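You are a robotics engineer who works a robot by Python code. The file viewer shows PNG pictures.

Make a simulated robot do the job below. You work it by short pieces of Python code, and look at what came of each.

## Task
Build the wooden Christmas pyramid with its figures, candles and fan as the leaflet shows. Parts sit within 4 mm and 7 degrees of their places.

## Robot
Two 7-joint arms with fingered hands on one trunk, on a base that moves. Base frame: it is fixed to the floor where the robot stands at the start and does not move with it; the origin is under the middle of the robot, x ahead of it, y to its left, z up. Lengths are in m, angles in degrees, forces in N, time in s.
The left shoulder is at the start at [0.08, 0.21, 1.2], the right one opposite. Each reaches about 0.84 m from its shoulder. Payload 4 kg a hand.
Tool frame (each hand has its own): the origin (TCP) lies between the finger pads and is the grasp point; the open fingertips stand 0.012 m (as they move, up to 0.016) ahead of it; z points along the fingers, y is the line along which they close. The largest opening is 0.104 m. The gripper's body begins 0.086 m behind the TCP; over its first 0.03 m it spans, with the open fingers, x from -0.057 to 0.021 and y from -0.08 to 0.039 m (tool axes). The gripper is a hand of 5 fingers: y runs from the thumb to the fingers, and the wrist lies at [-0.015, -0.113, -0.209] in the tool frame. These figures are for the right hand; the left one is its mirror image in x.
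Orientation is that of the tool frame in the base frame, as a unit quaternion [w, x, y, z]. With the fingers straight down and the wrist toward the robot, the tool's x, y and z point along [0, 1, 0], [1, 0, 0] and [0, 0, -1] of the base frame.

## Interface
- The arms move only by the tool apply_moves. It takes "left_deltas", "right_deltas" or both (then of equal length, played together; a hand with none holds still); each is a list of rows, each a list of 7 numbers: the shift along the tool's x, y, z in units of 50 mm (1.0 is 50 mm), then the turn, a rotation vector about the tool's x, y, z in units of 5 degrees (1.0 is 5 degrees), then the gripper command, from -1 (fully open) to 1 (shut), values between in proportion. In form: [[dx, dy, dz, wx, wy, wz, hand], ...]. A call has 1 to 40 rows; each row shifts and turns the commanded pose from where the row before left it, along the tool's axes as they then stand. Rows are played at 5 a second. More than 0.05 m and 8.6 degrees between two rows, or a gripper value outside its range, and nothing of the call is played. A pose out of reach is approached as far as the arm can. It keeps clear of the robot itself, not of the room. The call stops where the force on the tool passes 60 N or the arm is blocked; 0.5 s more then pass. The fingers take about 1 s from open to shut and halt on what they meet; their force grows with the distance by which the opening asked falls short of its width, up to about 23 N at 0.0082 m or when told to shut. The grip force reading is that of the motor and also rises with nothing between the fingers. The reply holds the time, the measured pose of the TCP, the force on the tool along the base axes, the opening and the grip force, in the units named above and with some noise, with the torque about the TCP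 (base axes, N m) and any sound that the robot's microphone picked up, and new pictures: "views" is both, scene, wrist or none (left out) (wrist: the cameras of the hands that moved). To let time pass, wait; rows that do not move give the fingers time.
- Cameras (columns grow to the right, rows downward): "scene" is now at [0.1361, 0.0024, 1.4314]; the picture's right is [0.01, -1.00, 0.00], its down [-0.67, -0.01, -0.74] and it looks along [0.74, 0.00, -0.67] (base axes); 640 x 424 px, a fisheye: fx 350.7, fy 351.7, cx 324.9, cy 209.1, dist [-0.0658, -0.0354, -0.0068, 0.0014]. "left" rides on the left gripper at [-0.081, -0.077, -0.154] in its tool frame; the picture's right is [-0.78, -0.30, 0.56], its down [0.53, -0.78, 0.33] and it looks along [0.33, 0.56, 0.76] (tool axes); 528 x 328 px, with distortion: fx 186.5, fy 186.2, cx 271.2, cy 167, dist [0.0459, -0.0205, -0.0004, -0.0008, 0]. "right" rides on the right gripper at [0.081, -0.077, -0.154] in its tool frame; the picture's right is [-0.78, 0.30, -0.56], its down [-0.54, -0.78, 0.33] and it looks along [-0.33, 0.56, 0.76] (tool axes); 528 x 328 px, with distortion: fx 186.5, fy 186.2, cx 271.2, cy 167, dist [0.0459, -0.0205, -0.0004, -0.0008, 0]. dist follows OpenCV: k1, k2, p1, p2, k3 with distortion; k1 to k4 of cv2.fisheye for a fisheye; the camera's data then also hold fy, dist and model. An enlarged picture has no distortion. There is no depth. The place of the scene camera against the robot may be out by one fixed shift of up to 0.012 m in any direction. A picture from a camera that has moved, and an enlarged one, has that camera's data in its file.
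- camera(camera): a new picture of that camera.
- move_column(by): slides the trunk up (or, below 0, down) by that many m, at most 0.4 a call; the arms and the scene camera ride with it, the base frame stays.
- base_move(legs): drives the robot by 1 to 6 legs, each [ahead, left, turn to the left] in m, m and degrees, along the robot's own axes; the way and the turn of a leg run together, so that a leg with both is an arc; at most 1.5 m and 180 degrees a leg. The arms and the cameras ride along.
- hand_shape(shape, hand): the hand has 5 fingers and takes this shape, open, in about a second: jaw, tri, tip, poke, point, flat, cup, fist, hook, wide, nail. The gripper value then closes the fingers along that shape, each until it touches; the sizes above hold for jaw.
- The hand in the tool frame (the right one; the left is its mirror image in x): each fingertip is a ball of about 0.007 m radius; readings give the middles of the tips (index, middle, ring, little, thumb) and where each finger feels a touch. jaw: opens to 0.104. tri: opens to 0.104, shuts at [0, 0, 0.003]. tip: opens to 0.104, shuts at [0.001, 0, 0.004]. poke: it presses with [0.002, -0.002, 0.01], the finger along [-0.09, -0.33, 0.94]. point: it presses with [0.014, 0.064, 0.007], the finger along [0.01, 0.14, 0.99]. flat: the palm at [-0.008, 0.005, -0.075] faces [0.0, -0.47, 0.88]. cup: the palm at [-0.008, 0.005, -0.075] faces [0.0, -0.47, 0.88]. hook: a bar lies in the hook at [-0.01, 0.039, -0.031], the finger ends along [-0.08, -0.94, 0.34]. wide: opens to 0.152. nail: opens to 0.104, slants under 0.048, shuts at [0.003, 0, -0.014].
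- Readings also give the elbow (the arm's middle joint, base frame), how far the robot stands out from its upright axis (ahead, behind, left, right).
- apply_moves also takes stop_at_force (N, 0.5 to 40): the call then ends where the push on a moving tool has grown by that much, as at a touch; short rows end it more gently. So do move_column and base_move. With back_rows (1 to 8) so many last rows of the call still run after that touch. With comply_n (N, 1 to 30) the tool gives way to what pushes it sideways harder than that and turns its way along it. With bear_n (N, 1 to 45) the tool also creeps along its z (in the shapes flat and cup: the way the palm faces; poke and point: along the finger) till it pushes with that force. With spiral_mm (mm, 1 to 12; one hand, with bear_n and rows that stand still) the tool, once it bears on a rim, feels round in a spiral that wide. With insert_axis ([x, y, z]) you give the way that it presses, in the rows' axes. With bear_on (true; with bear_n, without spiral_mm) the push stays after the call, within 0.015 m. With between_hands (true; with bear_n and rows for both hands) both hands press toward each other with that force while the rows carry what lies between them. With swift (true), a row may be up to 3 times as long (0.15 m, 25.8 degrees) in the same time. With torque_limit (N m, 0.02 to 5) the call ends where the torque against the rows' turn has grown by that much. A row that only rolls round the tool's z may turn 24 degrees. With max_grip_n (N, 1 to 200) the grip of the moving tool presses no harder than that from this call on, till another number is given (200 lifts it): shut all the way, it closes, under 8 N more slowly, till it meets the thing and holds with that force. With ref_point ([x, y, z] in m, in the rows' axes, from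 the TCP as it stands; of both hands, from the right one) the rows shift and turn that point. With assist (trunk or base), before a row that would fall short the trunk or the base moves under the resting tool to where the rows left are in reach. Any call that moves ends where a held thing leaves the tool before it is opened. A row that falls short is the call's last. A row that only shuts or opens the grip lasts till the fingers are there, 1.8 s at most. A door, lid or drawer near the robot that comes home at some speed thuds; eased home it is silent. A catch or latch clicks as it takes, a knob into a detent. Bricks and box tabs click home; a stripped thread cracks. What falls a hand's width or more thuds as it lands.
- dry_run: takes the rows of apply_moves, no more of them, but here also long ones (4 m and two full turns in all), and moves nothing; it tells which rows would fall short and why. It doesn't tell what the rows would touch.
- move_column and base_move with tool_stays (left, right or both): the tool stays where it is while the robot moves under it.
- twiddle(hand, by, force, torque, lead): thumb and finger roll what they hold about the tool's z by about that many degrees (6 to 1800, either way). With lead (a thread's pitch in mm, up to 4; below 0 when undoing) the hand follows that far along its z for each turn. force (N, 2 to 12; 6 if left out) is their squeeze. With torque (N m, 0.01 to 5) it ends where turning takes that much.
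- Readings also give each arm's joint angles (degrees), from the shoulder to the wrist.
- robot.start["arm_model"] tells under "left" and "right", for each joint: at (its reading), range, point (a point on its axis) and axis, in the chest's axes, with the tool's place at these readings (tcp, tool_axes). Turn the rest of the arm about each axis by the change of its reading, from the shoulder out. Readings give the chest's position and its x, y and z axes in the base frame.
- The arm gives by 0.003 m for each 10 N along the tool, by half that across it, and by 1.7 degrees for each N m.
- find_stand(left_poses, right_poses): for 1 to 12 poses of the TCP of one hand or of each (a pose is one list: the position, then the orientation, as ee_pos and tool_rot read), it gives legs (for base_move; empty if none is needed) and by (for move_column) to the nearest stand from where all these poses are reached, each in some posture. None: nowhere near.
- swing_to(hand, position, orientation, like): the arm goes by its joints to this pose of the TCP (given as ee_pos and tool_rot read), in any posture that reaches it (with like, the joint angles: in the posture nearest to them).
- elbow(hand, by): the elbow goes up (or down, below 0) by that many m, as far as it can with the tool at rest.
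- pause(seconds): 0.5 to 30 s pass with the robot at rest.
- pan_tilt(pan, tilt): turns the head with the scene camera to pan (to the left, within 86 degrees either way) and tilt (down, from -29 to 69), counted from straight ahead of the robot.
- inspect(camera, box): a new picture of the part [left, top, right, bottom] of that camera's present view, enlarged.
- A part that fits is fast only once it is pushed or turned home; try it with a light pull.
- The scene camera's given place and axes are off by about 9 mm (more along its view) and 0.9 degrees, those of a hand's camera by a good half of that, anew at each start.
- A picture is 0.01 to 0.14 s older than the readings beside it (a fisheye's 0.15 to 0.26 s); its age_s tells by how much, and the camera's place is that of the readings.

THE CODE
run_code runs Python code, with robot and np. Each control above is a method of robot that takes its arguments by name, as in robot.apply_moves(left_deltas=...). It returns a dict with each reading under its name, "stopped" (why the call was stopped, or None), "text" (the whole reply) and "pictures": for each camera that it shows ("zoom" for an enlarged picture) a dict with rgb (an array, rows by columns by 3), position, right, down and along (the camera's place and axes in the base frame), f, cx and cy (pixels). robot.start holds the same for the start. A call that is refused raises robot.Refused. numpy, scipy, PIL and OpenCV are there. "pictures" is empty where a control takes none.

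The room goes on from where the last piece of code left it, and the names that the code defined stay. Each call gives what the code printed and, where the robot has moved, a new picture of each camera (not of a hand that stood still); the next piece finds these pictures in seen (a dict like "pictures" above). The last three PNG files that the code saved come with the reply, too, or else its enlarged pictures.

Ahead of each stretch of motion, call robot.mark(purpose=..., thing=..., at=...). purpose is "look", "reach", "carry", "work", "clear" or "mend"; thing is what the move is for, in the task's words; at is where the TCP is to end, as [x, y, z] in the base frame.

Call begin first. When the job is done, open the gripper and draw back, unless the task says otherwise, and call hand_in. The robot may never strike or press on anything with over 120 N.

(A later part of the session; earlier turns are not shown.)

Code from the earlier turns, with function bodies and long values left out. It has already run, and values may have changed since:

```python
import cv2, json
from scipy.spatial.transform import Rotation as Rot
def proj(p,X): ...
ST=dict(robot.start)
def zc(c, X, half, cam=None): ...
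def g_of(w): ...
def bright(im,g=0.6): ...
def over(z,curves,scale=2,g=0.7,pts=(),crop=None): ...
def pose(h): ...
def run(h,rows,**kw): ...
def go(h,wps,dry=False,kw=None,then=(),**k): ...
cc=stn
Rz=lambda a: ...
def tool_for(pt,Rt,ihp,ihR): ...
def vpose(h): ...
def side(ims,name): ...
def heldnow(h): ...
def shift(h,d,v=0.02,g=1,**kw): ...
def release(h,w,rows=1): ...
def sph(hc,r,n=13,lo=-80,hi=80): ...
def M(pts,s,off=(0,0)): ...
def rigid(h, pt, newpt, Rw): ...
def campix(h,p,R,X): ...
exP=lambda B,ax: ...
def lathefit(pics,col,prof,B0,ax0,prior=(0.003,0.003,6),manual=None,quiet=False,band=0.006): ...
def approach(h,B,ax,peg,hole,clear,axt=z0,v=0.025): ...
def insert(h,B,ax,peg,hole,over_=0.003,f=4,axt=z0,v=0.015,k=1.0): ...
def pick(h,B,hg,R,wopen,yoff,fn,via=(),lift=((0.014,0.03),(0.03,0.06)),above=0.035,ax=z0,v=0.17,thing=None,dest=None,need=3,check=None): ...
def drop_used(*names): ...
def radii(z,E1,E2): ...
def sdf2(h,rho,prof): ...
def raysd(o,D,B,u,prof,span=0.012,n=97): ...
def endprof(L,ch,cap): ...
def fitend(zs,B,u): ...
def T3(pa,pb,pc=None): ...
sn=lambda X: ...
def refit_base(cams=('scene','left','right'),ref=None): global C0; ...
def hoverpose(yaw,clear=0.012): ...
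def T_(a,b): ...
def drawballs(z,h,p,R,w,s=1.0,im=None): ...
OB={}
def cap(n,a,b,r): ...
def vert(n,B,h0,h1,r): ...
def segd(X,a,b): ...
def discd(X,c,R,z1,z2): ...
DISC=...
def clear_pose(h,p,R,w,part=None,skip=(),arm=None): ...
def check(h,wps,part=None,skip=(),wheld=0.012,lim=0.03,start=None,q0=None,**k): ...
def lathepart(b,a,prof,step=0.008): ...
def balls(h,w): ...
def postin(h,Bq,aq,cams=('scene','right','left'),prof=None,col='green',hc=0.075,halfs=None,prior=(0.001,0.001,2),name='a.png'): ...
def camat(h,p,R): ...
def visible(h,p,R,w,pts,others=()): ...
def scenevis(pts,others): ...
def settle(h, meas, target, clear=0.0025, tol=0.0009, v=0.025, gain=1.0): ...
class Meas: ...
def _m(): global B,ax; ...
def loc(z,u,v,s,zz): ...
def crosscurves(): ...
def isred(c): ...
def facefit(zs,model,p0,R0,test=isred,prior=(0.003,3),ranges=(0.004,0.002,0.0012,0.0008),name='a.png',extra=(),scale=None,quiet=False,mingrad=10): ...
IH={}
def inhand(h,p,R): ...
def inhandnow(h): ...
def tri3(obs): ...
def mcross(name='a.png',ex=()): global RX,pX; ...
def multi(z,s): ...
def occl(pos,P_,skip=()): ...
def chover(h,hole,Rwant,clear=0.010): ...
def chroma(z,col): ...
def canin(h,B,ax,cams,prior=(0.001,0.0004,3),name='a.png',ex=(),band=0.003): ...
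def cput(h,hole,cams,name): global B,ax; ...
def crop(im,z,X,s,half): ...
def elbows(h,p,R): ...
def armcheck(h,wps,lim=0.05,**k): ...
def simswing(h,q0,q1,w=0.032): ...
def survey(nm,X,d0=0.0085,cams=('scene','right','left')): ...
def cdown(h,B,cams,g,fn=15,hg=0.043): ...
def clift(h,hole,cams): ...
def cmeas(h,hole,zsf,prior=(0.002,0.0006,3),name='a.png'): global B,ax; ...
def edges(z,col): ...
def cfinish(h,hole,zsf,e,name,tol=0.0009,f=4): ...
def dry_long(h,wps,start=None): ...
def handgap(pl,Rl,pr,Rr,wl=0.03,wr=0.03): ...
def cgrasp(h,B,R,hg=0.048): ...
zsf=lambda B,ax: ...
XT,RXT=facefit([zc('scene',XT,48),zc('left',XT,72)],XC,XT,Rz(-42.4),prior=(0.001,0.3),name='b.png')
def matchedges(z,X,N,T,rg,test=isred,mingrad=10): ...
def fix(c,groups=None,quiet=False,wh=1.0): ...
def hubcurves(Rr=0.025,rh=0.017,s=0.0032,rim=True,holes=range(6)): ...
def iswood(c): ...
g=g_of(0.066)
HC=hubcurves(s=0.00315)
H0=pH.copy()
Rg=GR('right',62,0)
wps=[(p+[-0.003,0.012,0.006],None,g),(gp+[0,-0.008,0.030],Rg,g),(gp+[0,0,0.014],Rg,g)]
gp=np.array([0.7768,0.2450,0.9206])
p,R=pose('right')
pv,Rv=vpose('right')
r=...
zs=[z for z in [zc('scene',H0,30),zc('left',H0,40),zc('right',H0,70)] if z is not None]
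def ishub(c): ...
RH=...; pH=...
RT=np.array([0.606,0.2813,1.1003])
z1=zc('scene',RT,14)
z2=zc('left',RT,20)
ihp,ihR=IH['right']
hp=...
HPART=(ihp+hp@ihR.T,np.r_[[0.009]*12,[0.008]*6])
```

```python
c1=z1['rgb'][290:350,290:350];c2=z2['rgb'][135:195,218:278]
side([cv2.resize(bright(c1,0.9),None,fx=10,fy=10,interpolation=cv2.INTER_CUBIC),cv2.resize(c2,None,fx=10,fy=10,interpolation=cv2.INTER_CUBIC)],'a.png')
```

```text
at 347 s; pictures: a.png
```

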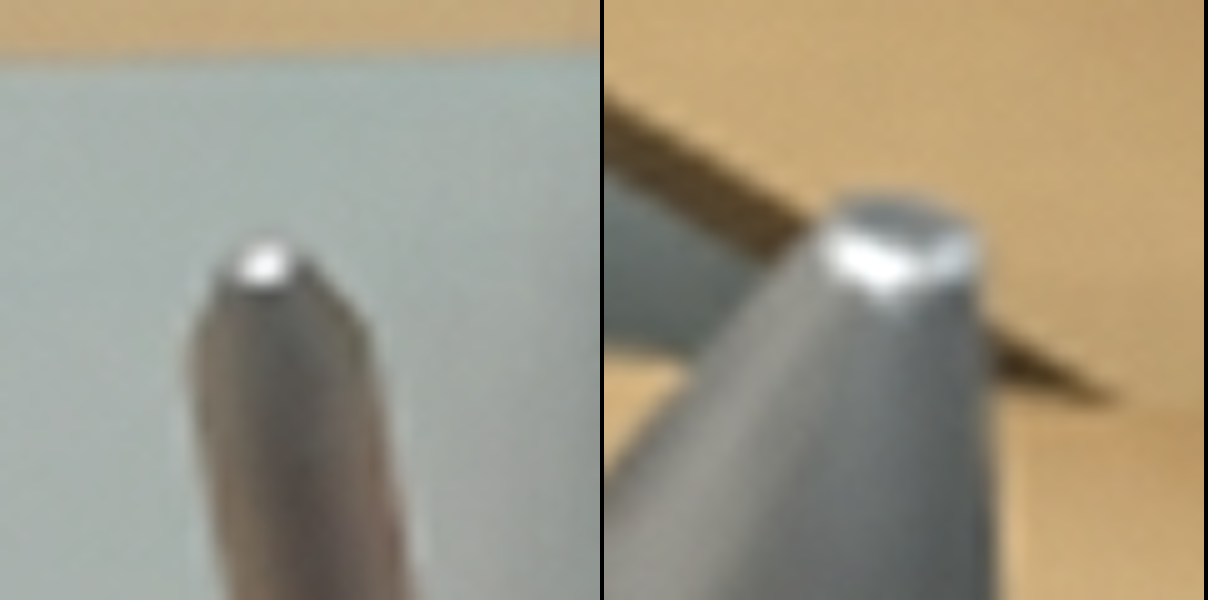

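```python
fix('scene');fix('left')
RT=tri3([(z1,2900+263,2900+255,10),(z2,2180+300,1350+222,10)]);print(RT, proj(cc(z1),RT),proj(cc(z2),RT))
RB=np.array([0.6057,0.2819,0.915])
ax=(RT-RB)/np.linalg.norm(RT-RB);print('rod tilt',np.degrees(ax[:2]))
for hy in (33,36,50,63):
    Rt=Rz(hy);pt=RT+[0,0,0.0295+0.012]
    ph,Rh=tool_for(pt,Rt,*IH['right'])
    p,R=pose('right')
    wps=[(p+[0,-0.002,0.03],None,1,0.08),(np.array([0.755,0.235,1.07]),Rz(8)@R,1),(np.array([0.68,0.255,1.15]),Rz(-8)@Rh,1),(ph+[0,0,0.002],Rh,1,0.12)]
    print(hy,ph)
    q=check('right',wps,part=HPART,wheld=0.045,v=0.16,blend=0.04)
    go('right',wps,dry=True,v=0.16,blend=0.04)
    o=[('right',ph,Rh,0.045)]
    visible('left',*pose('left'),0.028,{'tip':RT,'boss':pt-[0,0,0.029],'hub':pt},others=o)
    scenevis({'tip':RT,'hub':pt},o+[('left',*pose('left'),0.028)])
    visible('right',ph,Rh,0.045,{'tip':RT,'rod':RT-[0,0,0.03],'X':XT})
```

```text
scene fix holes 9 res 0.32 edges (317, 0.05) corr [ 0.  -0.2 -0.2] [-0.01  0.02 -0.09]
left fix holes 6 res 0.15 edges (303, 0.08) corr [0.9 0.7 0.3] [-0.02  0.08 -0.01]
[0.6065 0.2823 1.1006] [[315.9327 315.3826]] [[247.492  156.1941]]
rod tilt [0.2526 0.13  ]
33 [0.6056 0.2815 1.1386]
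  clear mm (row,ball): {'mat': (3, 1, 56), 'rod': (13, 14, 59), 'arm0': (23, 1, 42), 'Pbr': (25, 1, 42)} q end [ -4.  74. -38.  70.  70. -96. -31.]
14 rows: every row is in reach
  cam [0.579 0.516 1.202] tip:(345,68) 0.26m 13 | boss:(349,56) 0.25m 4 | hub:(361,24) 0.24m -3
  scene {'tip': 26, 'hub': 23}
  cam [0.521 0.203 1.291] tip:(253,207) 0.22m 14 | rod:(241,211) 0.25m 16 | X:(233,214) 0.27m 21
36 [0.6057 0.2815 1.1386]
  clear mm (row,ball): {'mat': (3, 1, 56), 'rod': (13, 14, 59), 'arm0': (23, 1, 42), 'Pbr': (25, 1, 42)} q end [ -5.  74. -37.  68.  71. -97. -34.]
14 rows: every row is in reach
  cam [0.579 0.516 1.202] tip:(345,68) 0.26m 14 | boss:(349,56) 0.25m 5 | hub:(361,24) 0.24m -1
  scene {'tip': 27, 'hub': 23}
  cam [0.526 0.199 1.291] tip:(253,207) 0.22m 14 | rod:(241,211) 0.25m 16 | X:(233,214) 0.27m 21
50 [0.6059 0.2813 1.1386]
  clear mm (row,ball): {'mat': (3, 1, 56), 'rod': (13, 14, 59), 'arm0': (23, 1, 42), 'Pbr': (25, 1, 42)} q end [  -7.   77.  -36.   59.   76. -102.  -49.]
14 rows: every row is in reach
  cam [0.579 0.516 1.202] tip:(345,68) 0.26m 13 | boss:(349,56) 0.25m 3 | hub:(361,24) 0.24m -6
  scene {'tip': 26, 'hub': 24}
  cam [0.548 0.182 1.291] tip:(253,207) 0.22m 14 | rod:(241,211) 0.25m 16 | X:(233,214) 0.27m 21
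63 [0.6062 0.2812 1.1386]
  clear mm (row,ball): {'mat': (3, 1, 56), 'rod': (13, 16, 59), 'arm0': (23, 1, 42), 'Pbr': (25, 1, 42)} q end [ -10.   80.  -35.   49.   79. -107.  -64.]
16 rows: every row is in reach
  cam [0.579 0.516 1.202] tip:(345,68) 0.26m 13 | boss:(349,56) 0.25m 3 | hub:(361,24) 0.24m 0
  scene {'tip': 21, 'hub': 23}
  cam [0.572 0.171 1.291] tip:(253,207) 0.22m 14 | rod:(241,211) 0.25m 16 | X:(233,214) 0.27m 21
at 347 s; pictures: scene, 4361_zoom.png, 4362_zoom.png, 4363_zoom.png
```

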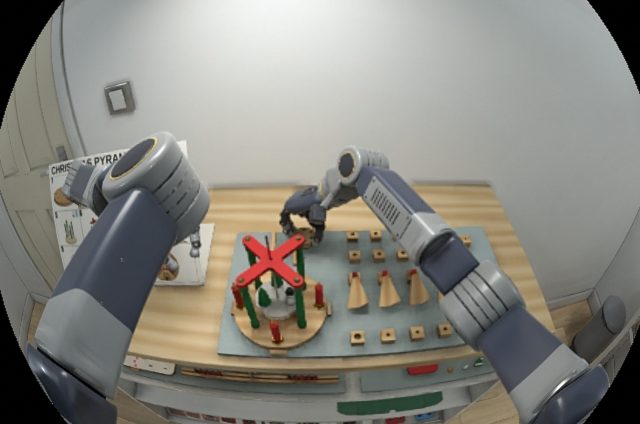

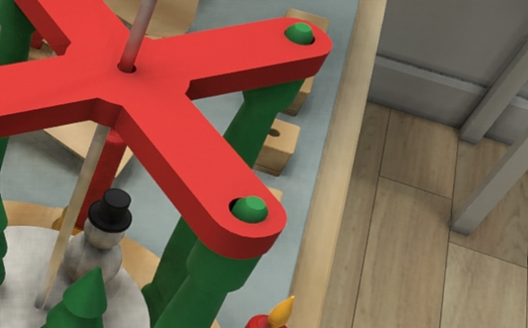

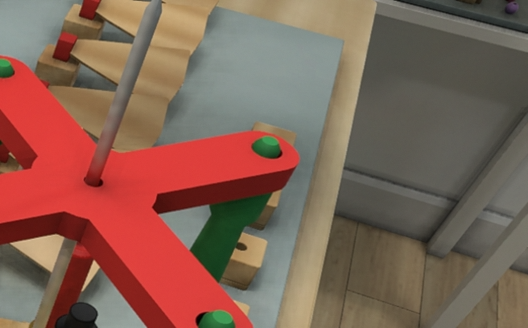

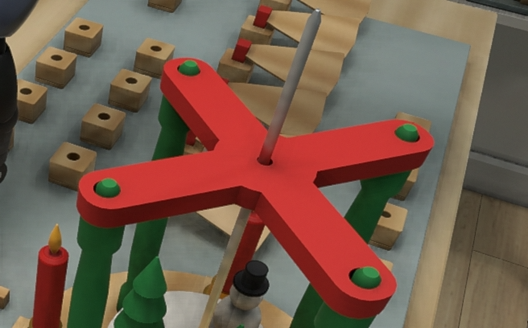

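```python
Rt=Rz(35);pt=RT+[0,0,0.0295+0.011]
ph,Rh=tool_for(pt,Rt,*IH['right'])
p,R=pose('right')
wps=[(p+[0,-0.002,0.03],None,1,0.07),(np.array([0.755,0.235,1.07]),Rz(8)@R,1),(np.array([0.68,0.255,1.15]),Rz(-8)@Rh,1),(ph+[0,0,0.002],Rh,1,0.10)]
robot.mark(purpose='carry',thing='hub',at=[round(float(x),4) for x in ph-[0,0,0.03]])
r=go('right',wps,v=0.16,blend=0.04,then=[[0,0,0,0,0,0,1]]*2)
print(r['stopped'])
fix('scene');fix('left');fix('right')
pn,Rn=inhandnow('right');print(pn)
zs=[z for z in [zc('scene',pn-[0,0,0.015],36),zc('left',pn-[0,0,0.015],55),zc('right',pn,70)] if z is not None]
pH,RH=facefit(zs,HC,pn,Rn,test=ishub,prior=(0.004,4),ranges=(0.004,0.002,0.0012,0.0008),scale=1)
```

```text
>> left_mean force: [-0.27, -0.11, 0.3]
  >> right_mean force: [0.02, 0.65, 0.0]
right est [0.6054 0.2812 1.1403] meas-pred mm [-0.4 -0.5  1. ] deg [-0.2  0.1 -0. ] F [-0.2, 0.2, -0.3] T [-0.03, 0.03, 0.0] w 0.0403 gf 17.6 q [ -4  74 -38  70  71 -97 -32] t 350.2
  touch [[0.0069, 0.0236, 0.0041], [-0.0082, 0.0257, 0.0037], None, None, [-0.0009, -0.0221, 0.0033]] tips [[0.0094, 0.0281, 0.0038], [-0.0091, 0.0298, 0.0037], [-0.0002, -0.0275, 0.0026]]
None
scene fix holes 12 res 0.35 edges (316, 0.07) corr [-0.2 -0.2 -0.2] [-0.02  0.03 -0.08]
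left fix holes 8 res 0.17 edges (290, 0.09) corr [0.7 0.8 0.3] [-0.02  0.1   0.  ]
right fix holes 1 res 0.17 edges (198, 0.08) corr [ 1.9 -0.9 -0.4] [ 0.03  0.02 -0.02]
[0.6069 0.283  1.1452]
face p [0.6076 0.2832 1.1432] tilt [-0.3  0.2] yaw 35.3 sd [0.16 0.12 0.16] [0.48 0.49 0.45] inl [(96, 97), (24, 29), (106, 112)]
at 350 s; pictures: scene, right, a.png
```

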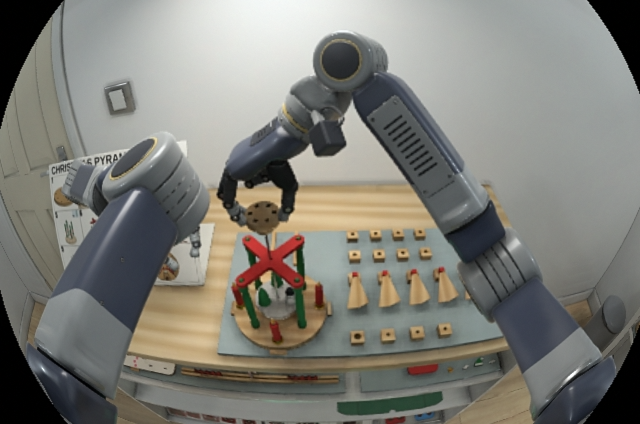

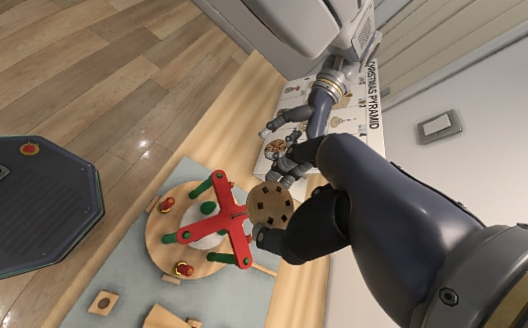

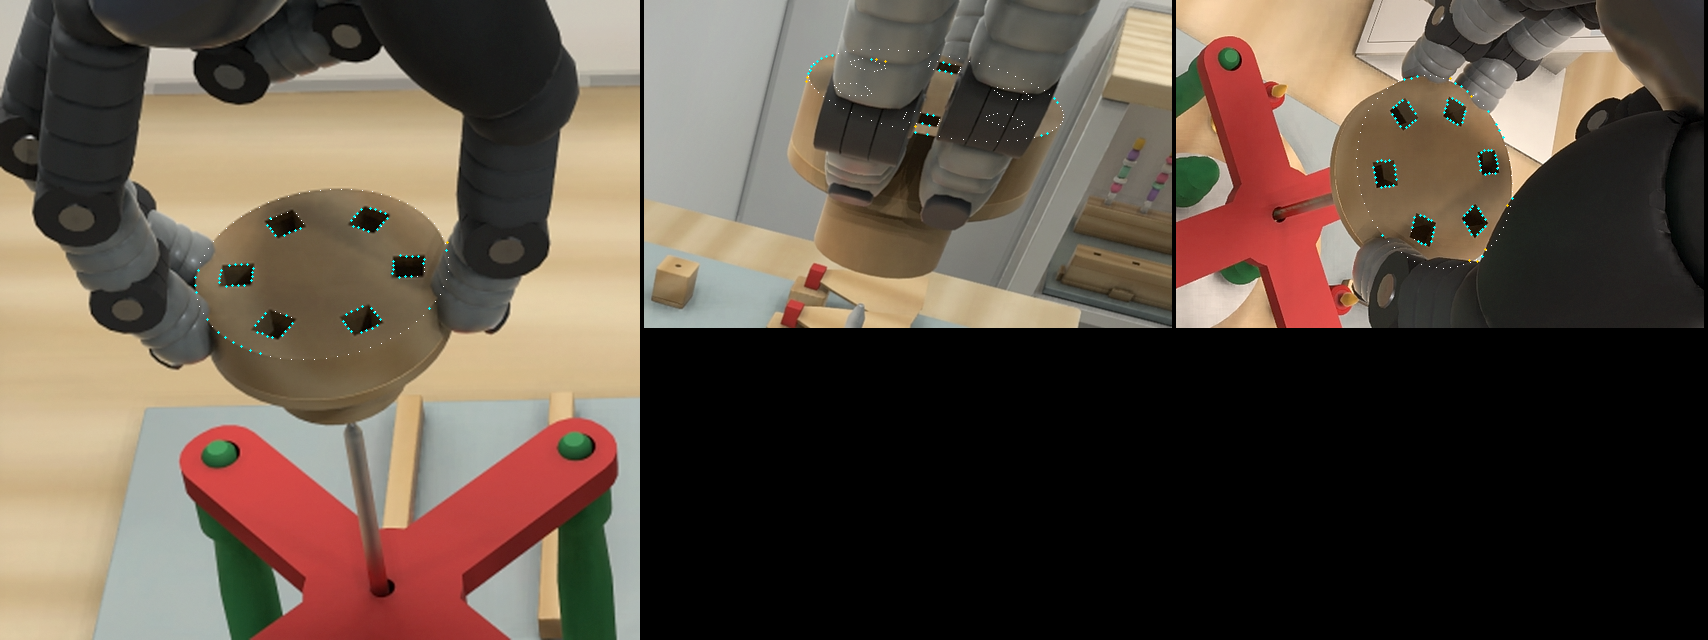

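```python
def circ(c,R,r,dz=0):
    a=np.linspace(0,2*np.pi,73);return c+np.c_[r*np.cos(a),r*np.sin(a),np.full(73,dz)]@R.T
B=pH-0.0295*RH[:,2]
z1=zc('scene',B,18);z2=zc('left',B,28)
cv_=[circ(pH,RH,0.013,-0.0295),circ(pH,RH,0.025,-0.014),np.array([RB,RT+ax*0.02])]
side([over(z1,cv_,scale=1.2,pts=[RT,B]),over(z2,cv_,scale=2,pts=[RT,B])],'a.png');print(B,RT)
```

```text
[0.6078 0.2831 1.1137] [0.6065 0.2823 1.1006]
at 350 s; pictures: a.png
```

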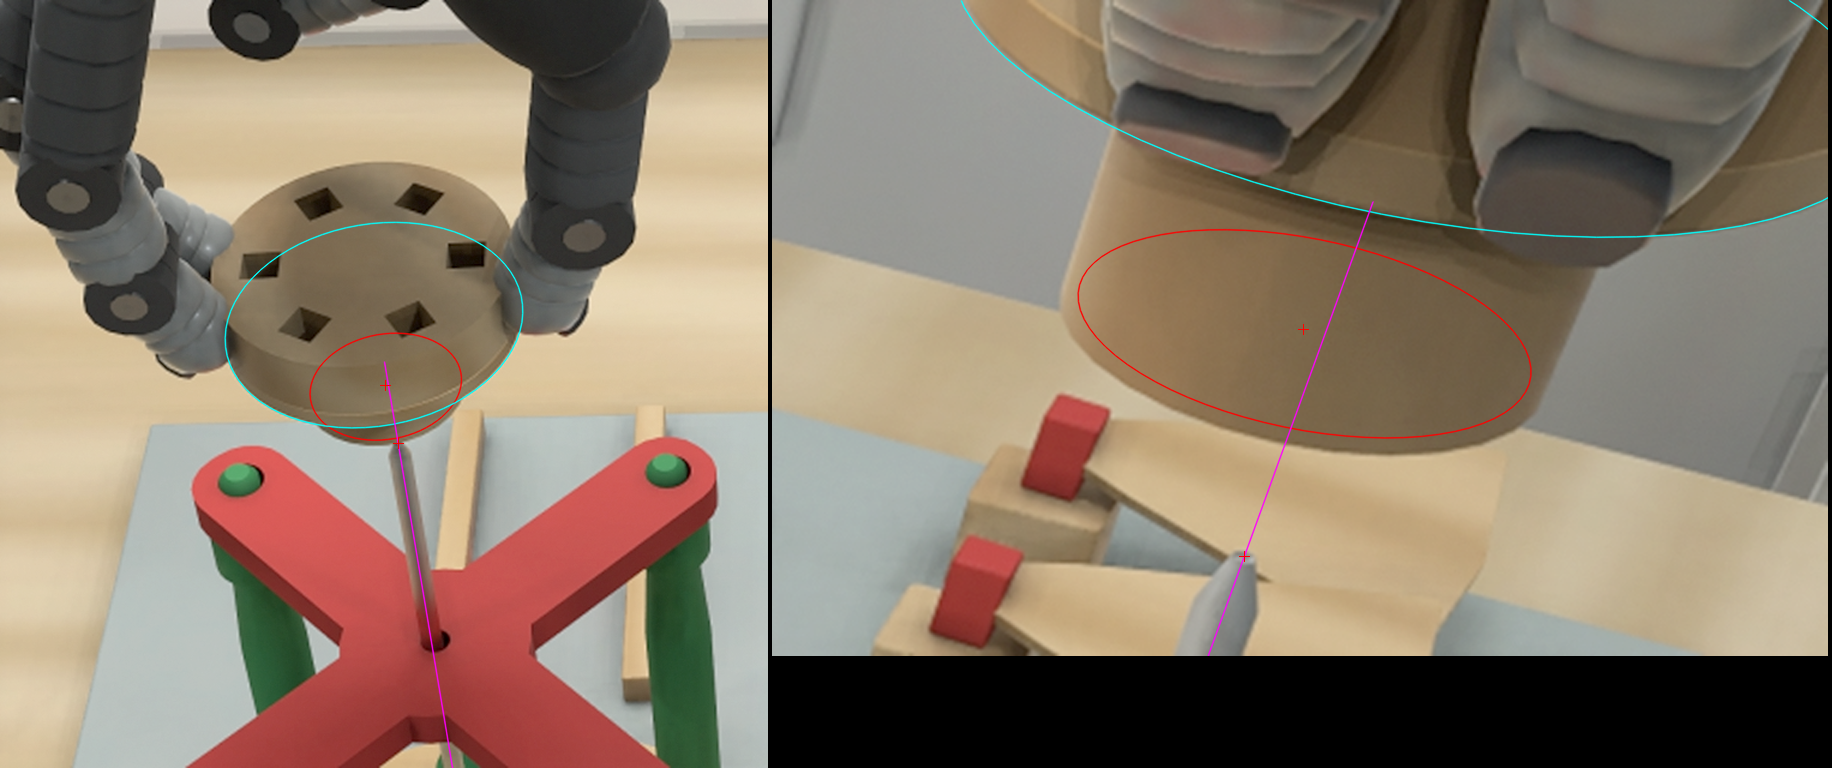

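```python
inhand('right',pH,RH)
B=pH-0.030*RH[:,2]
pt_,Rt_=rigid('right',B,RT+[-0.0002,-0.0002,0.002],np.eye(3))
r=go('right',[(pt_,Rt_,1)],v=0.03,then=[[0,0,0,0,0,0,1]]*2)
def hubfit(p0=None,R0_=None,cams=('scene','left','right'),name='a.png',dofix=True,prior=(0.004,4),ranges=(0.004,0.002,0.0012,0.0008),model=None):
    if dofix:
        for c in cams:fix(c,quiet=True)
    zs=[z for z in [zc(c,p0-[0,0,0.008],{'scene':24,'left':42,'right':60}[c]) for c in cams] if z is not None]
    return facefit(zs,model or HC,p0,R0_,test=ishub,prior=prior,ranges=ranges,scale=1,name=name)
pH,RH=hubfit(*inhandnow('right'))
B=pH-0.030*RH[:,2]
z1=zc('scene',B,18);z2=zc('left',B,28)
cv_=[circ(pH,RH,0.014,-0.030),circ(pH,RH,0.025,-0.014),np.array([RB,RT+ax*0.02])]
side([over(z1,cv_,scale=1.2,pts=[RT,B]),over(z2,cv_,scale=2,pts=[RT,B])],'b.png');print(B,RT)
```

```text
>> left_mean force: [0.33, 0.27, -0.16]
  >> right_mean force: [-0.61, -0.35, -0.24]
right est [0.6039 0.2801 1.1305] meas-pred mm [-0.1 -0.1  2.1] deg [-0.1 -0.  -0.1] F [-0.1, 0.8, -0.9] T [-0.01, -0.03, -0.01] w 0.0403 gf 17.7 q [ -3  72 -38  71  71 -97 -32] t 351.3
  touch [[0.0072, 0.0246, 0.0041], [-0.0069, 0.0262, 0.0042], None, None, [-0.001, -0.022, 0.0027]] tips [[0.0094, 0.0281, 0.0038], [-0.0091, 0.0298, 0.0037], [-0.0002, -0.0275, 0.0026]]
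face p [0.6065 0.283  1.1328] tilt [-0.4  0.1] yaw 36.0 sd [0.16 0.12 0.19] [0.55 0.55 0.43] inl [(95, 96), (28, 32), (108, 113)]
[0.6067 0.2829 1.1028] [0.6065 0.2823 1.1006]
at 351 s; pictures: scene, right, a.png, b.png
```

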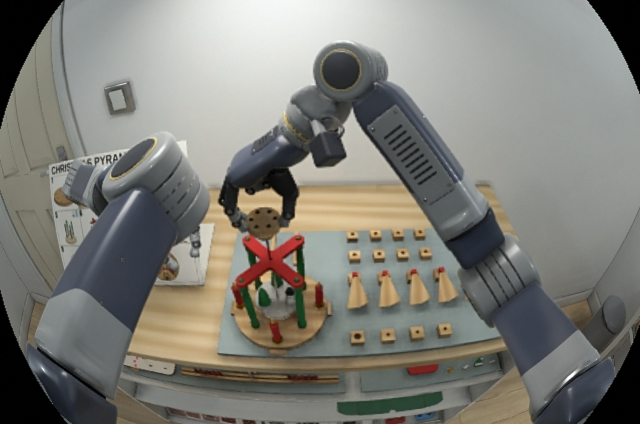

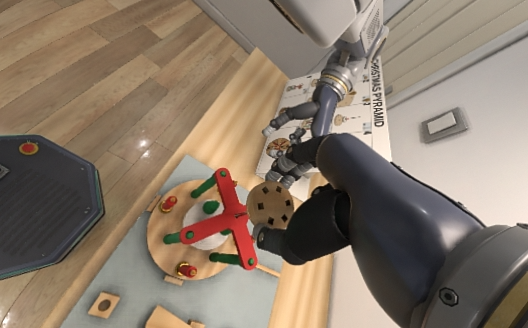

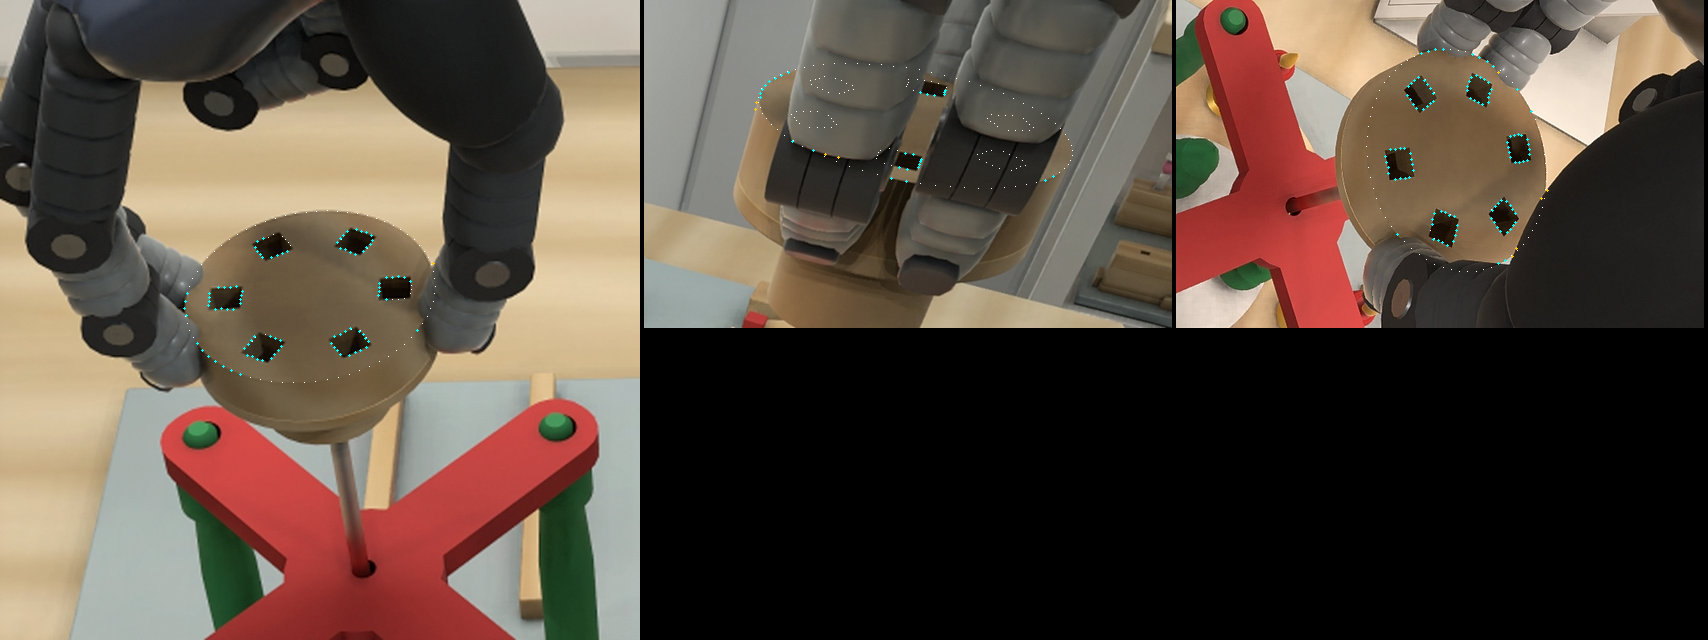

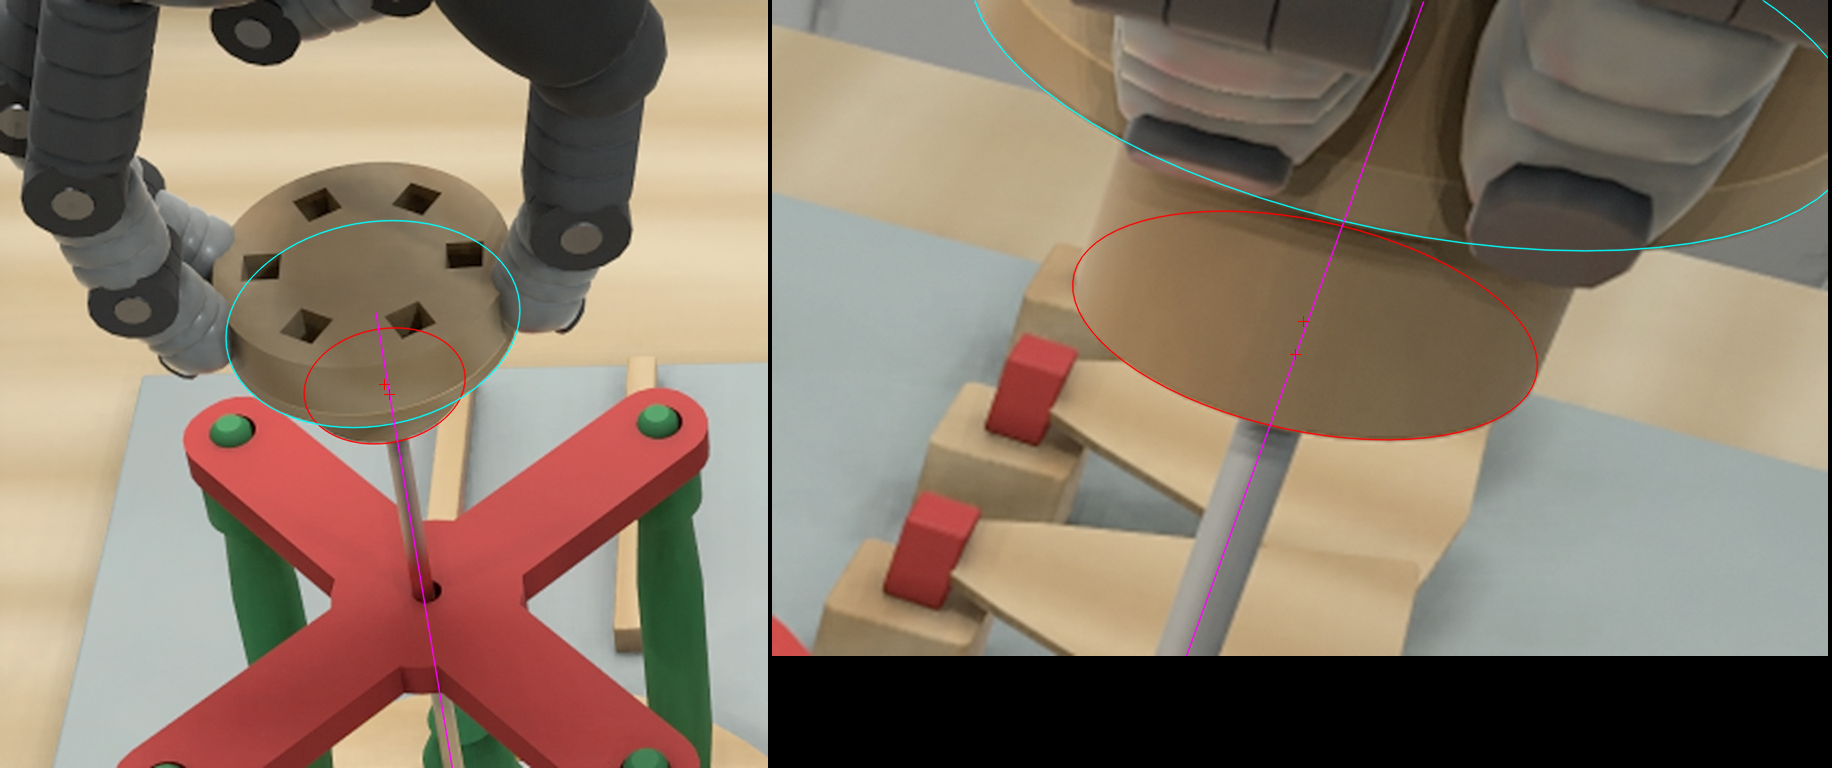

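```python
inhand('right',pH,RH)
p,R=pose('right')
r=go('right',[(p+[-0.0002,-0.0006,-0.002],None,1),(p+[-0.0004,-0.0007,-0.016],None,1)],v=0.010,blend=0.001,kw=dict(stop_at_force=3),then=[[0,0,0,0,0,0,1]]*2)
print(r['stopped'])
pH,RH=hubfit(*inhandnow('right'))
B=pH-0.030*RH[:,2]
z1=zc('scene',B-[0,0,0.015],20);z2=zc('left',B-[0,0,0.015],48)
cv_=[circ(pH,RH,0.014,-0.030),circ(pH,RH,0.025,-0.014),np.array([RB,RT+ax*0.02])]
side([over(z1,cv_,scale=1.2,pts=[RT,B]),over(z2,cv_,scale=2,pts=[RT,B])],'b.png');print(B,RT)
```

```text
>> left_mean force: [0.14, -0.25, 0.07]
  >> right_mean force: [0.23, 0.2, -0.14]
right est [0.6032 0.2794 1.114 ] meas-pred mm [-0.9 -0.  -1.4] deg [-0.1  0.1 -0. ] F [-0.4, 0.5, -0.4] T [0.04, -0.03, -0.01] w 0.0403 gf 18.1 q [ -2  70 -39  72  70 -96 -33] t 353.9
  touch [[0.007, 0.0237, 0.0038], [-0.0077, 0.0263, 0.0044], None, None, [-0.0013, -0.0223, 0.003]] tips [[0.0094, 0.0281, 0.0038], [-0.0091, 0.0298, 0.0037], [-0.0002, -0.0275, 0.0026]]
None
face p [0.6053 0.2815 1.1161] tilt [-0.2  0.2] yaw 36.0 sd [0.16 0.12 0.19] [0.56 0.58 0.44] inl [(95, 95), (30, 35), (108, 111)]
[0.6054 0.2813 1.0861] [0.6065 0.2823 1.1006]
at 354 s; pictures: scene, right, a.png, b.png
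```

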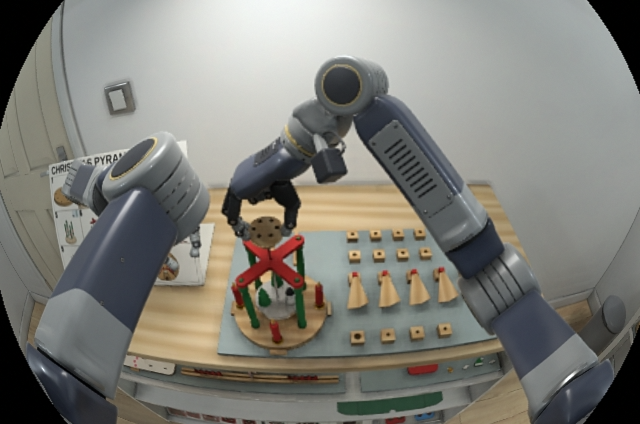

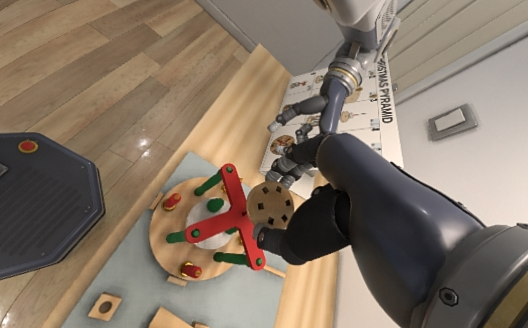

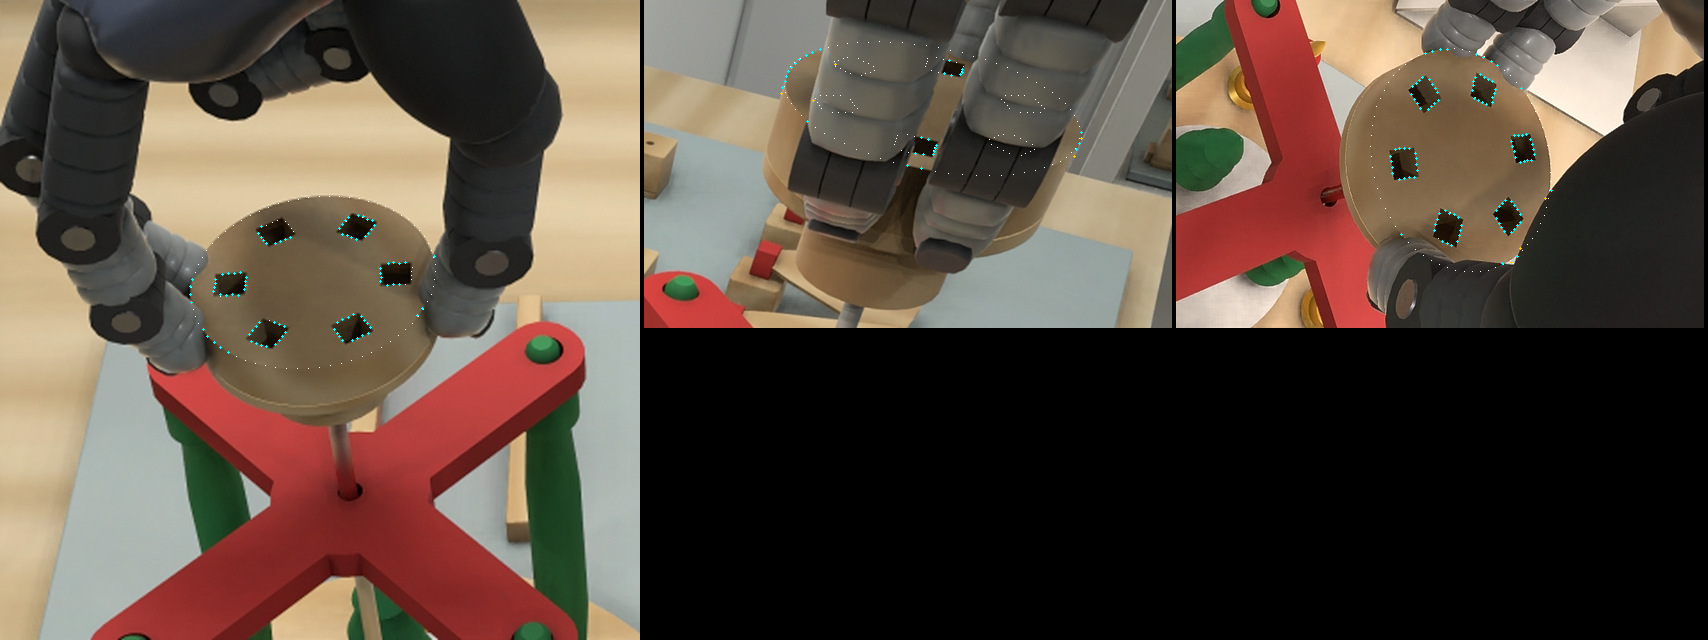

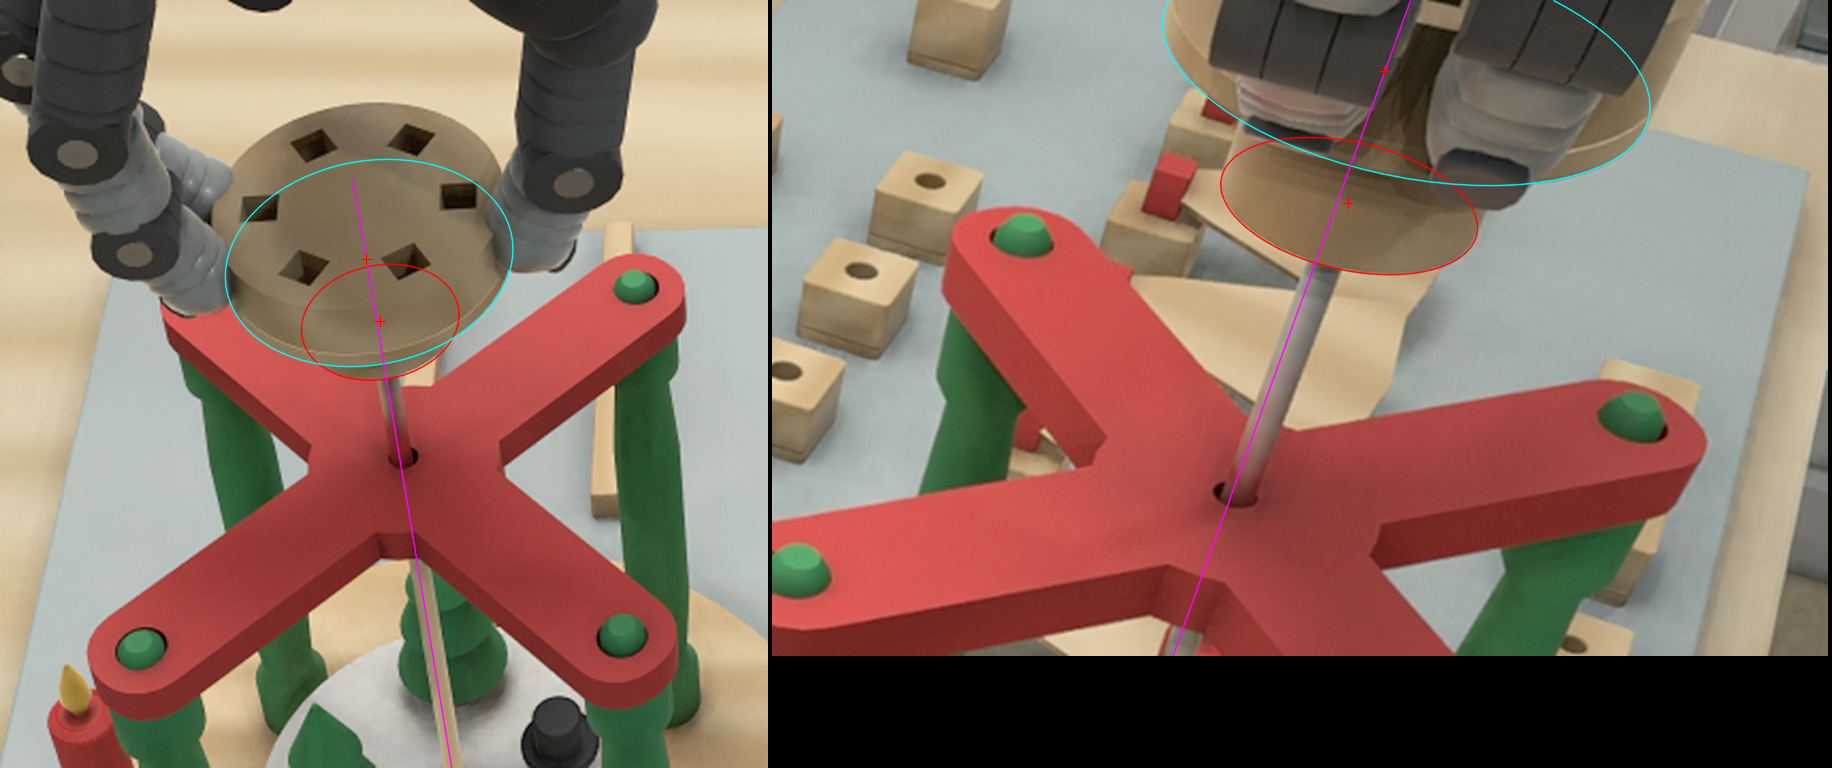

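```python
inhand('right',pH,RH)
p,R=pose('right')
r=go('right',[(p+[0.0008,0.0,-0.014],None,1)],v=0.006,kw=dict(stop_at_force=2.5),then=[[0,0,0,0,0,0,1]]*2)
print(r['stopped'])
pH,RH=hubfit(*inhandnow('right'))
B=pH-0.030*RH[:,2]
z1=zc('scene',B-[0,0,0.010],20);z2=zc('left',B-[0,0,0.010],48)
cv_=[circ(pH,RH,0.014,-0.030),circ(pH,RH,0.025,-0.014),np.array([RB,RT+ax*0.02])]
side([over(z1,cv_,scale=1.2,pts=[RT,B]),over(z2,cv_,scale=2,pts=[RT,B])],'b.png');print(B,RT)
```

```text
STOPPED: stopped in row 6 (right hand): the force on the tool changed by as much as was asked; the commanded pose now lies on the row's line, as far along as the tool got
right est [0.6023 0.2797 1.1125] meas-pred mm [-1.6  0.3 12.5] deg [-0.  -0.  -0.1] F [-0.1, -0.1, 0.0] T [-0.01, 0.02, 0.03] w 0.0403 gf 18.2 q [ -3  70 -39  72  70 -96 -33] t 355.6
  touch [[0.0072, 0.0237, 0.0039], [-0.0083, 0.0266, 0.0041], None, None, [-0.0014, -0.0218, 0.0031]] tips [[0.0094, 0.0281, 0.0038], [-0.0091, 0.0298, 0.0037], [-0.0002, -0.0275, 0.0026]]
stopped in row 6 (right hand): the force on the tool changed by as much as was asked; the commanded pose now lies on the row's line, as far along as the tool got
face p [0.6051 0.2819 1.1146] tilt [-0.5  0.1] yaw 35.2 sd [0.16 0.12 0.19] [0.57 0.62 0.42] inl [(93, 94), (28, 31), (104, 108)]
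[0.6054 0.2818 1.0846] [0.6065 0.2823 1.1006]
at 356 s; pictures: scene, a.png, b.png
```

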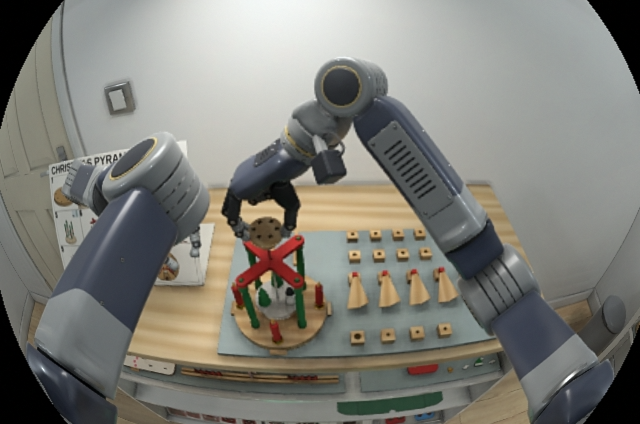

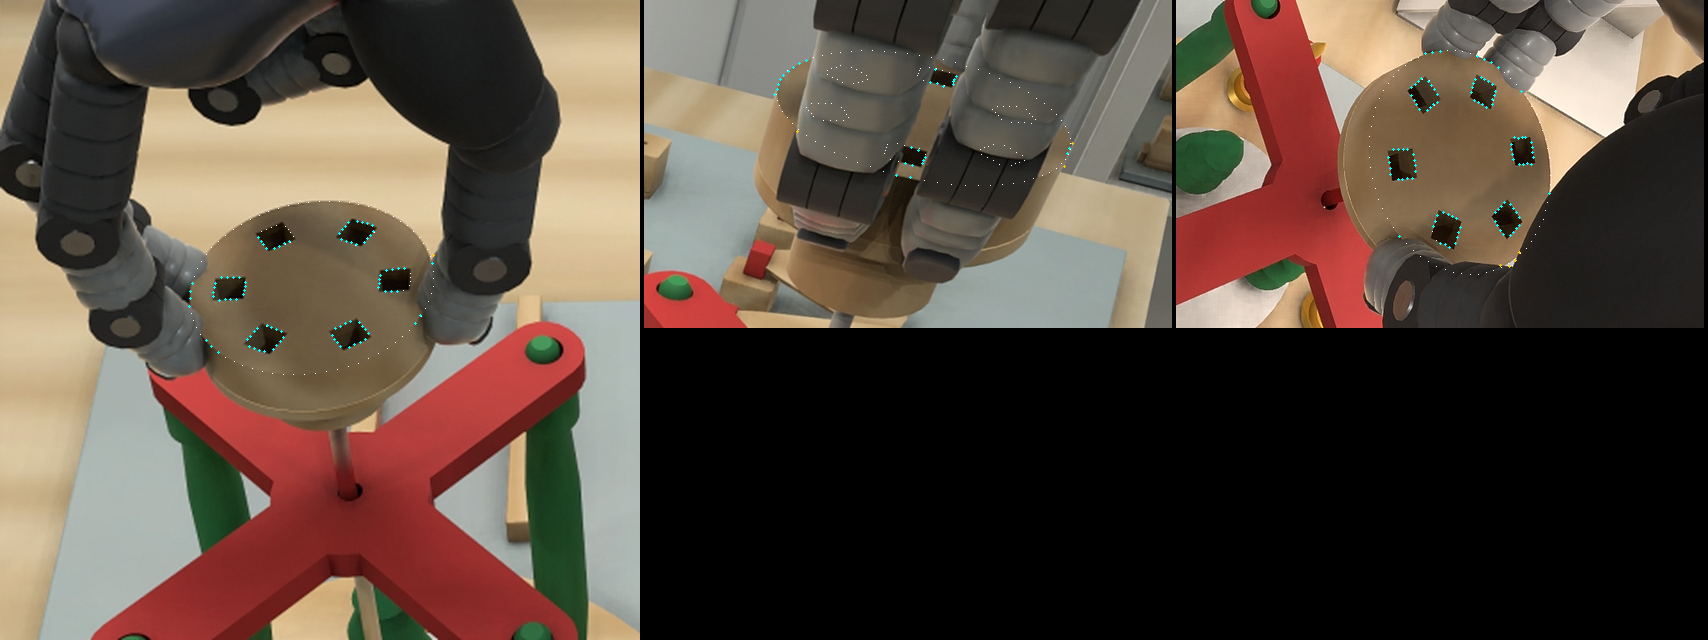

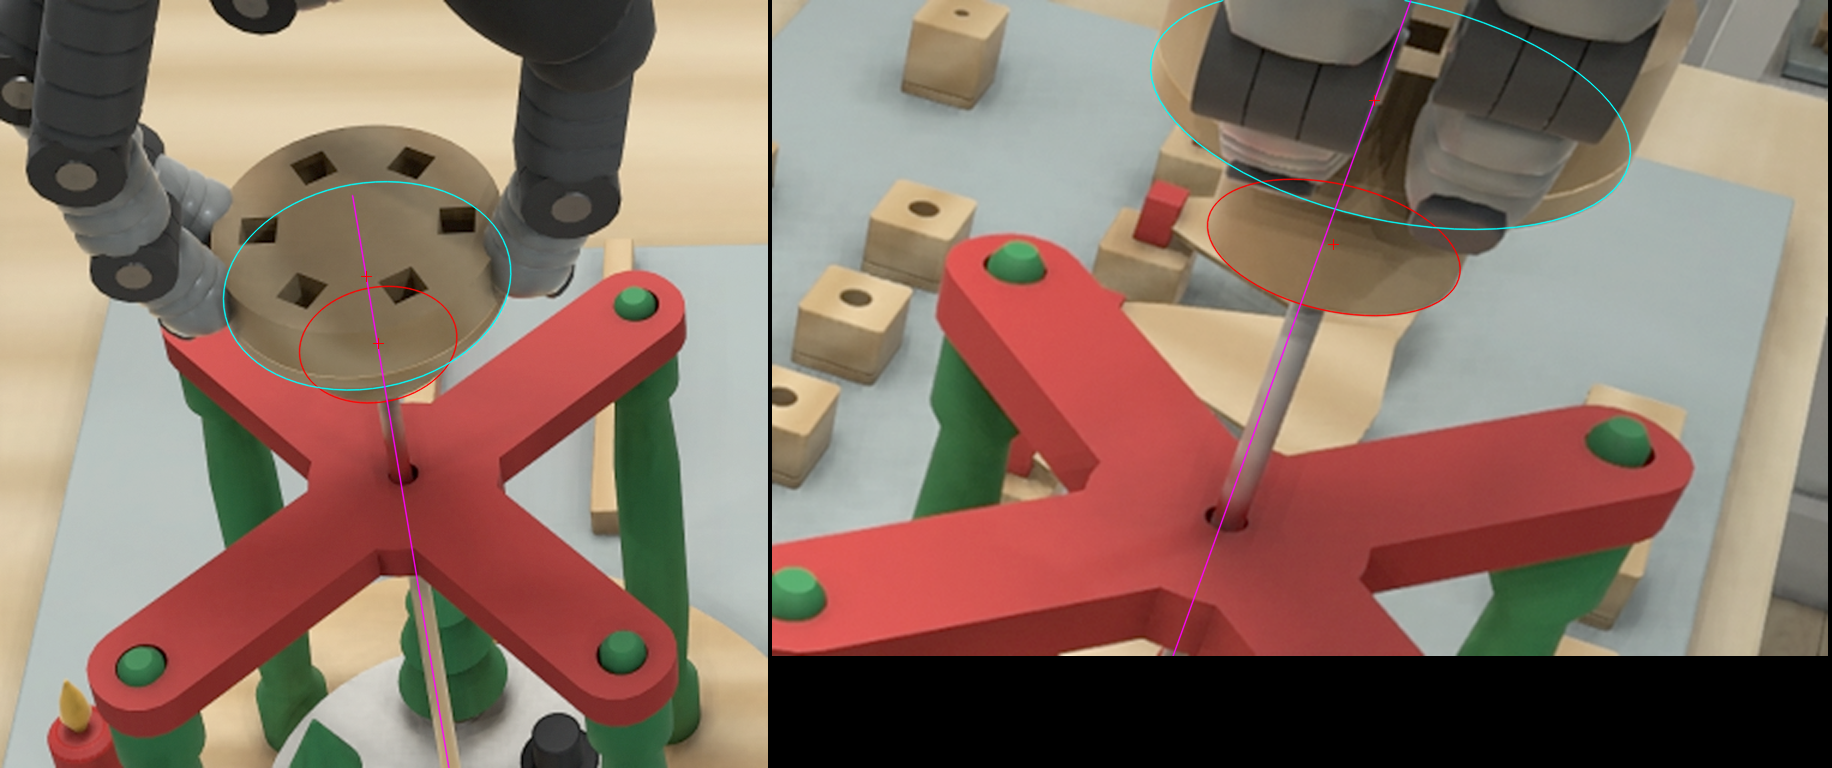

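```python
p,R=pose('right')
robot.mark(purpose='clear',thing='hub',at=[round(float(x),4) for x in p+[0.02,-0.045,0.05]])
r=run('right',[[0,0,0,0,0,0,g_of(0.049)],[0,0,0,0,0,0,g_of(0.056)],[0,0,0,0,0,0,g_of(0.066)]])
print(ST['right_gripper_width'],ST.get('right_touch'))
pH,RH=hubfit(pH,RH)
```

```text
>> left_mean force: [-0.05, 0.13, 0.03]
  >> right_mean force: [-0.11, -0.24, 0.11]
right est [0.6023 0.2797 1.1125] meas-pred mm [-0.1  0.   0. ] deg [ 0. -0.  0.] F [-0.4, -0.4, 0.3] T [-0.01, 0.0, -0.02] w 0.0647 gf 0.0 q [ -3  70 -39  72  70 -96 -33] t 357.6
0.0647 None
face p [0.6055 0.2828 1.1146] tilt [-0.2  0.5] yaw 35.4 sd [0.16 0.12 0.18] [0.51 0.59 0.44] inl [(93, 93), (24, 25), (110, 116)]
at 358 s; pictures: scene, right, a.png
```

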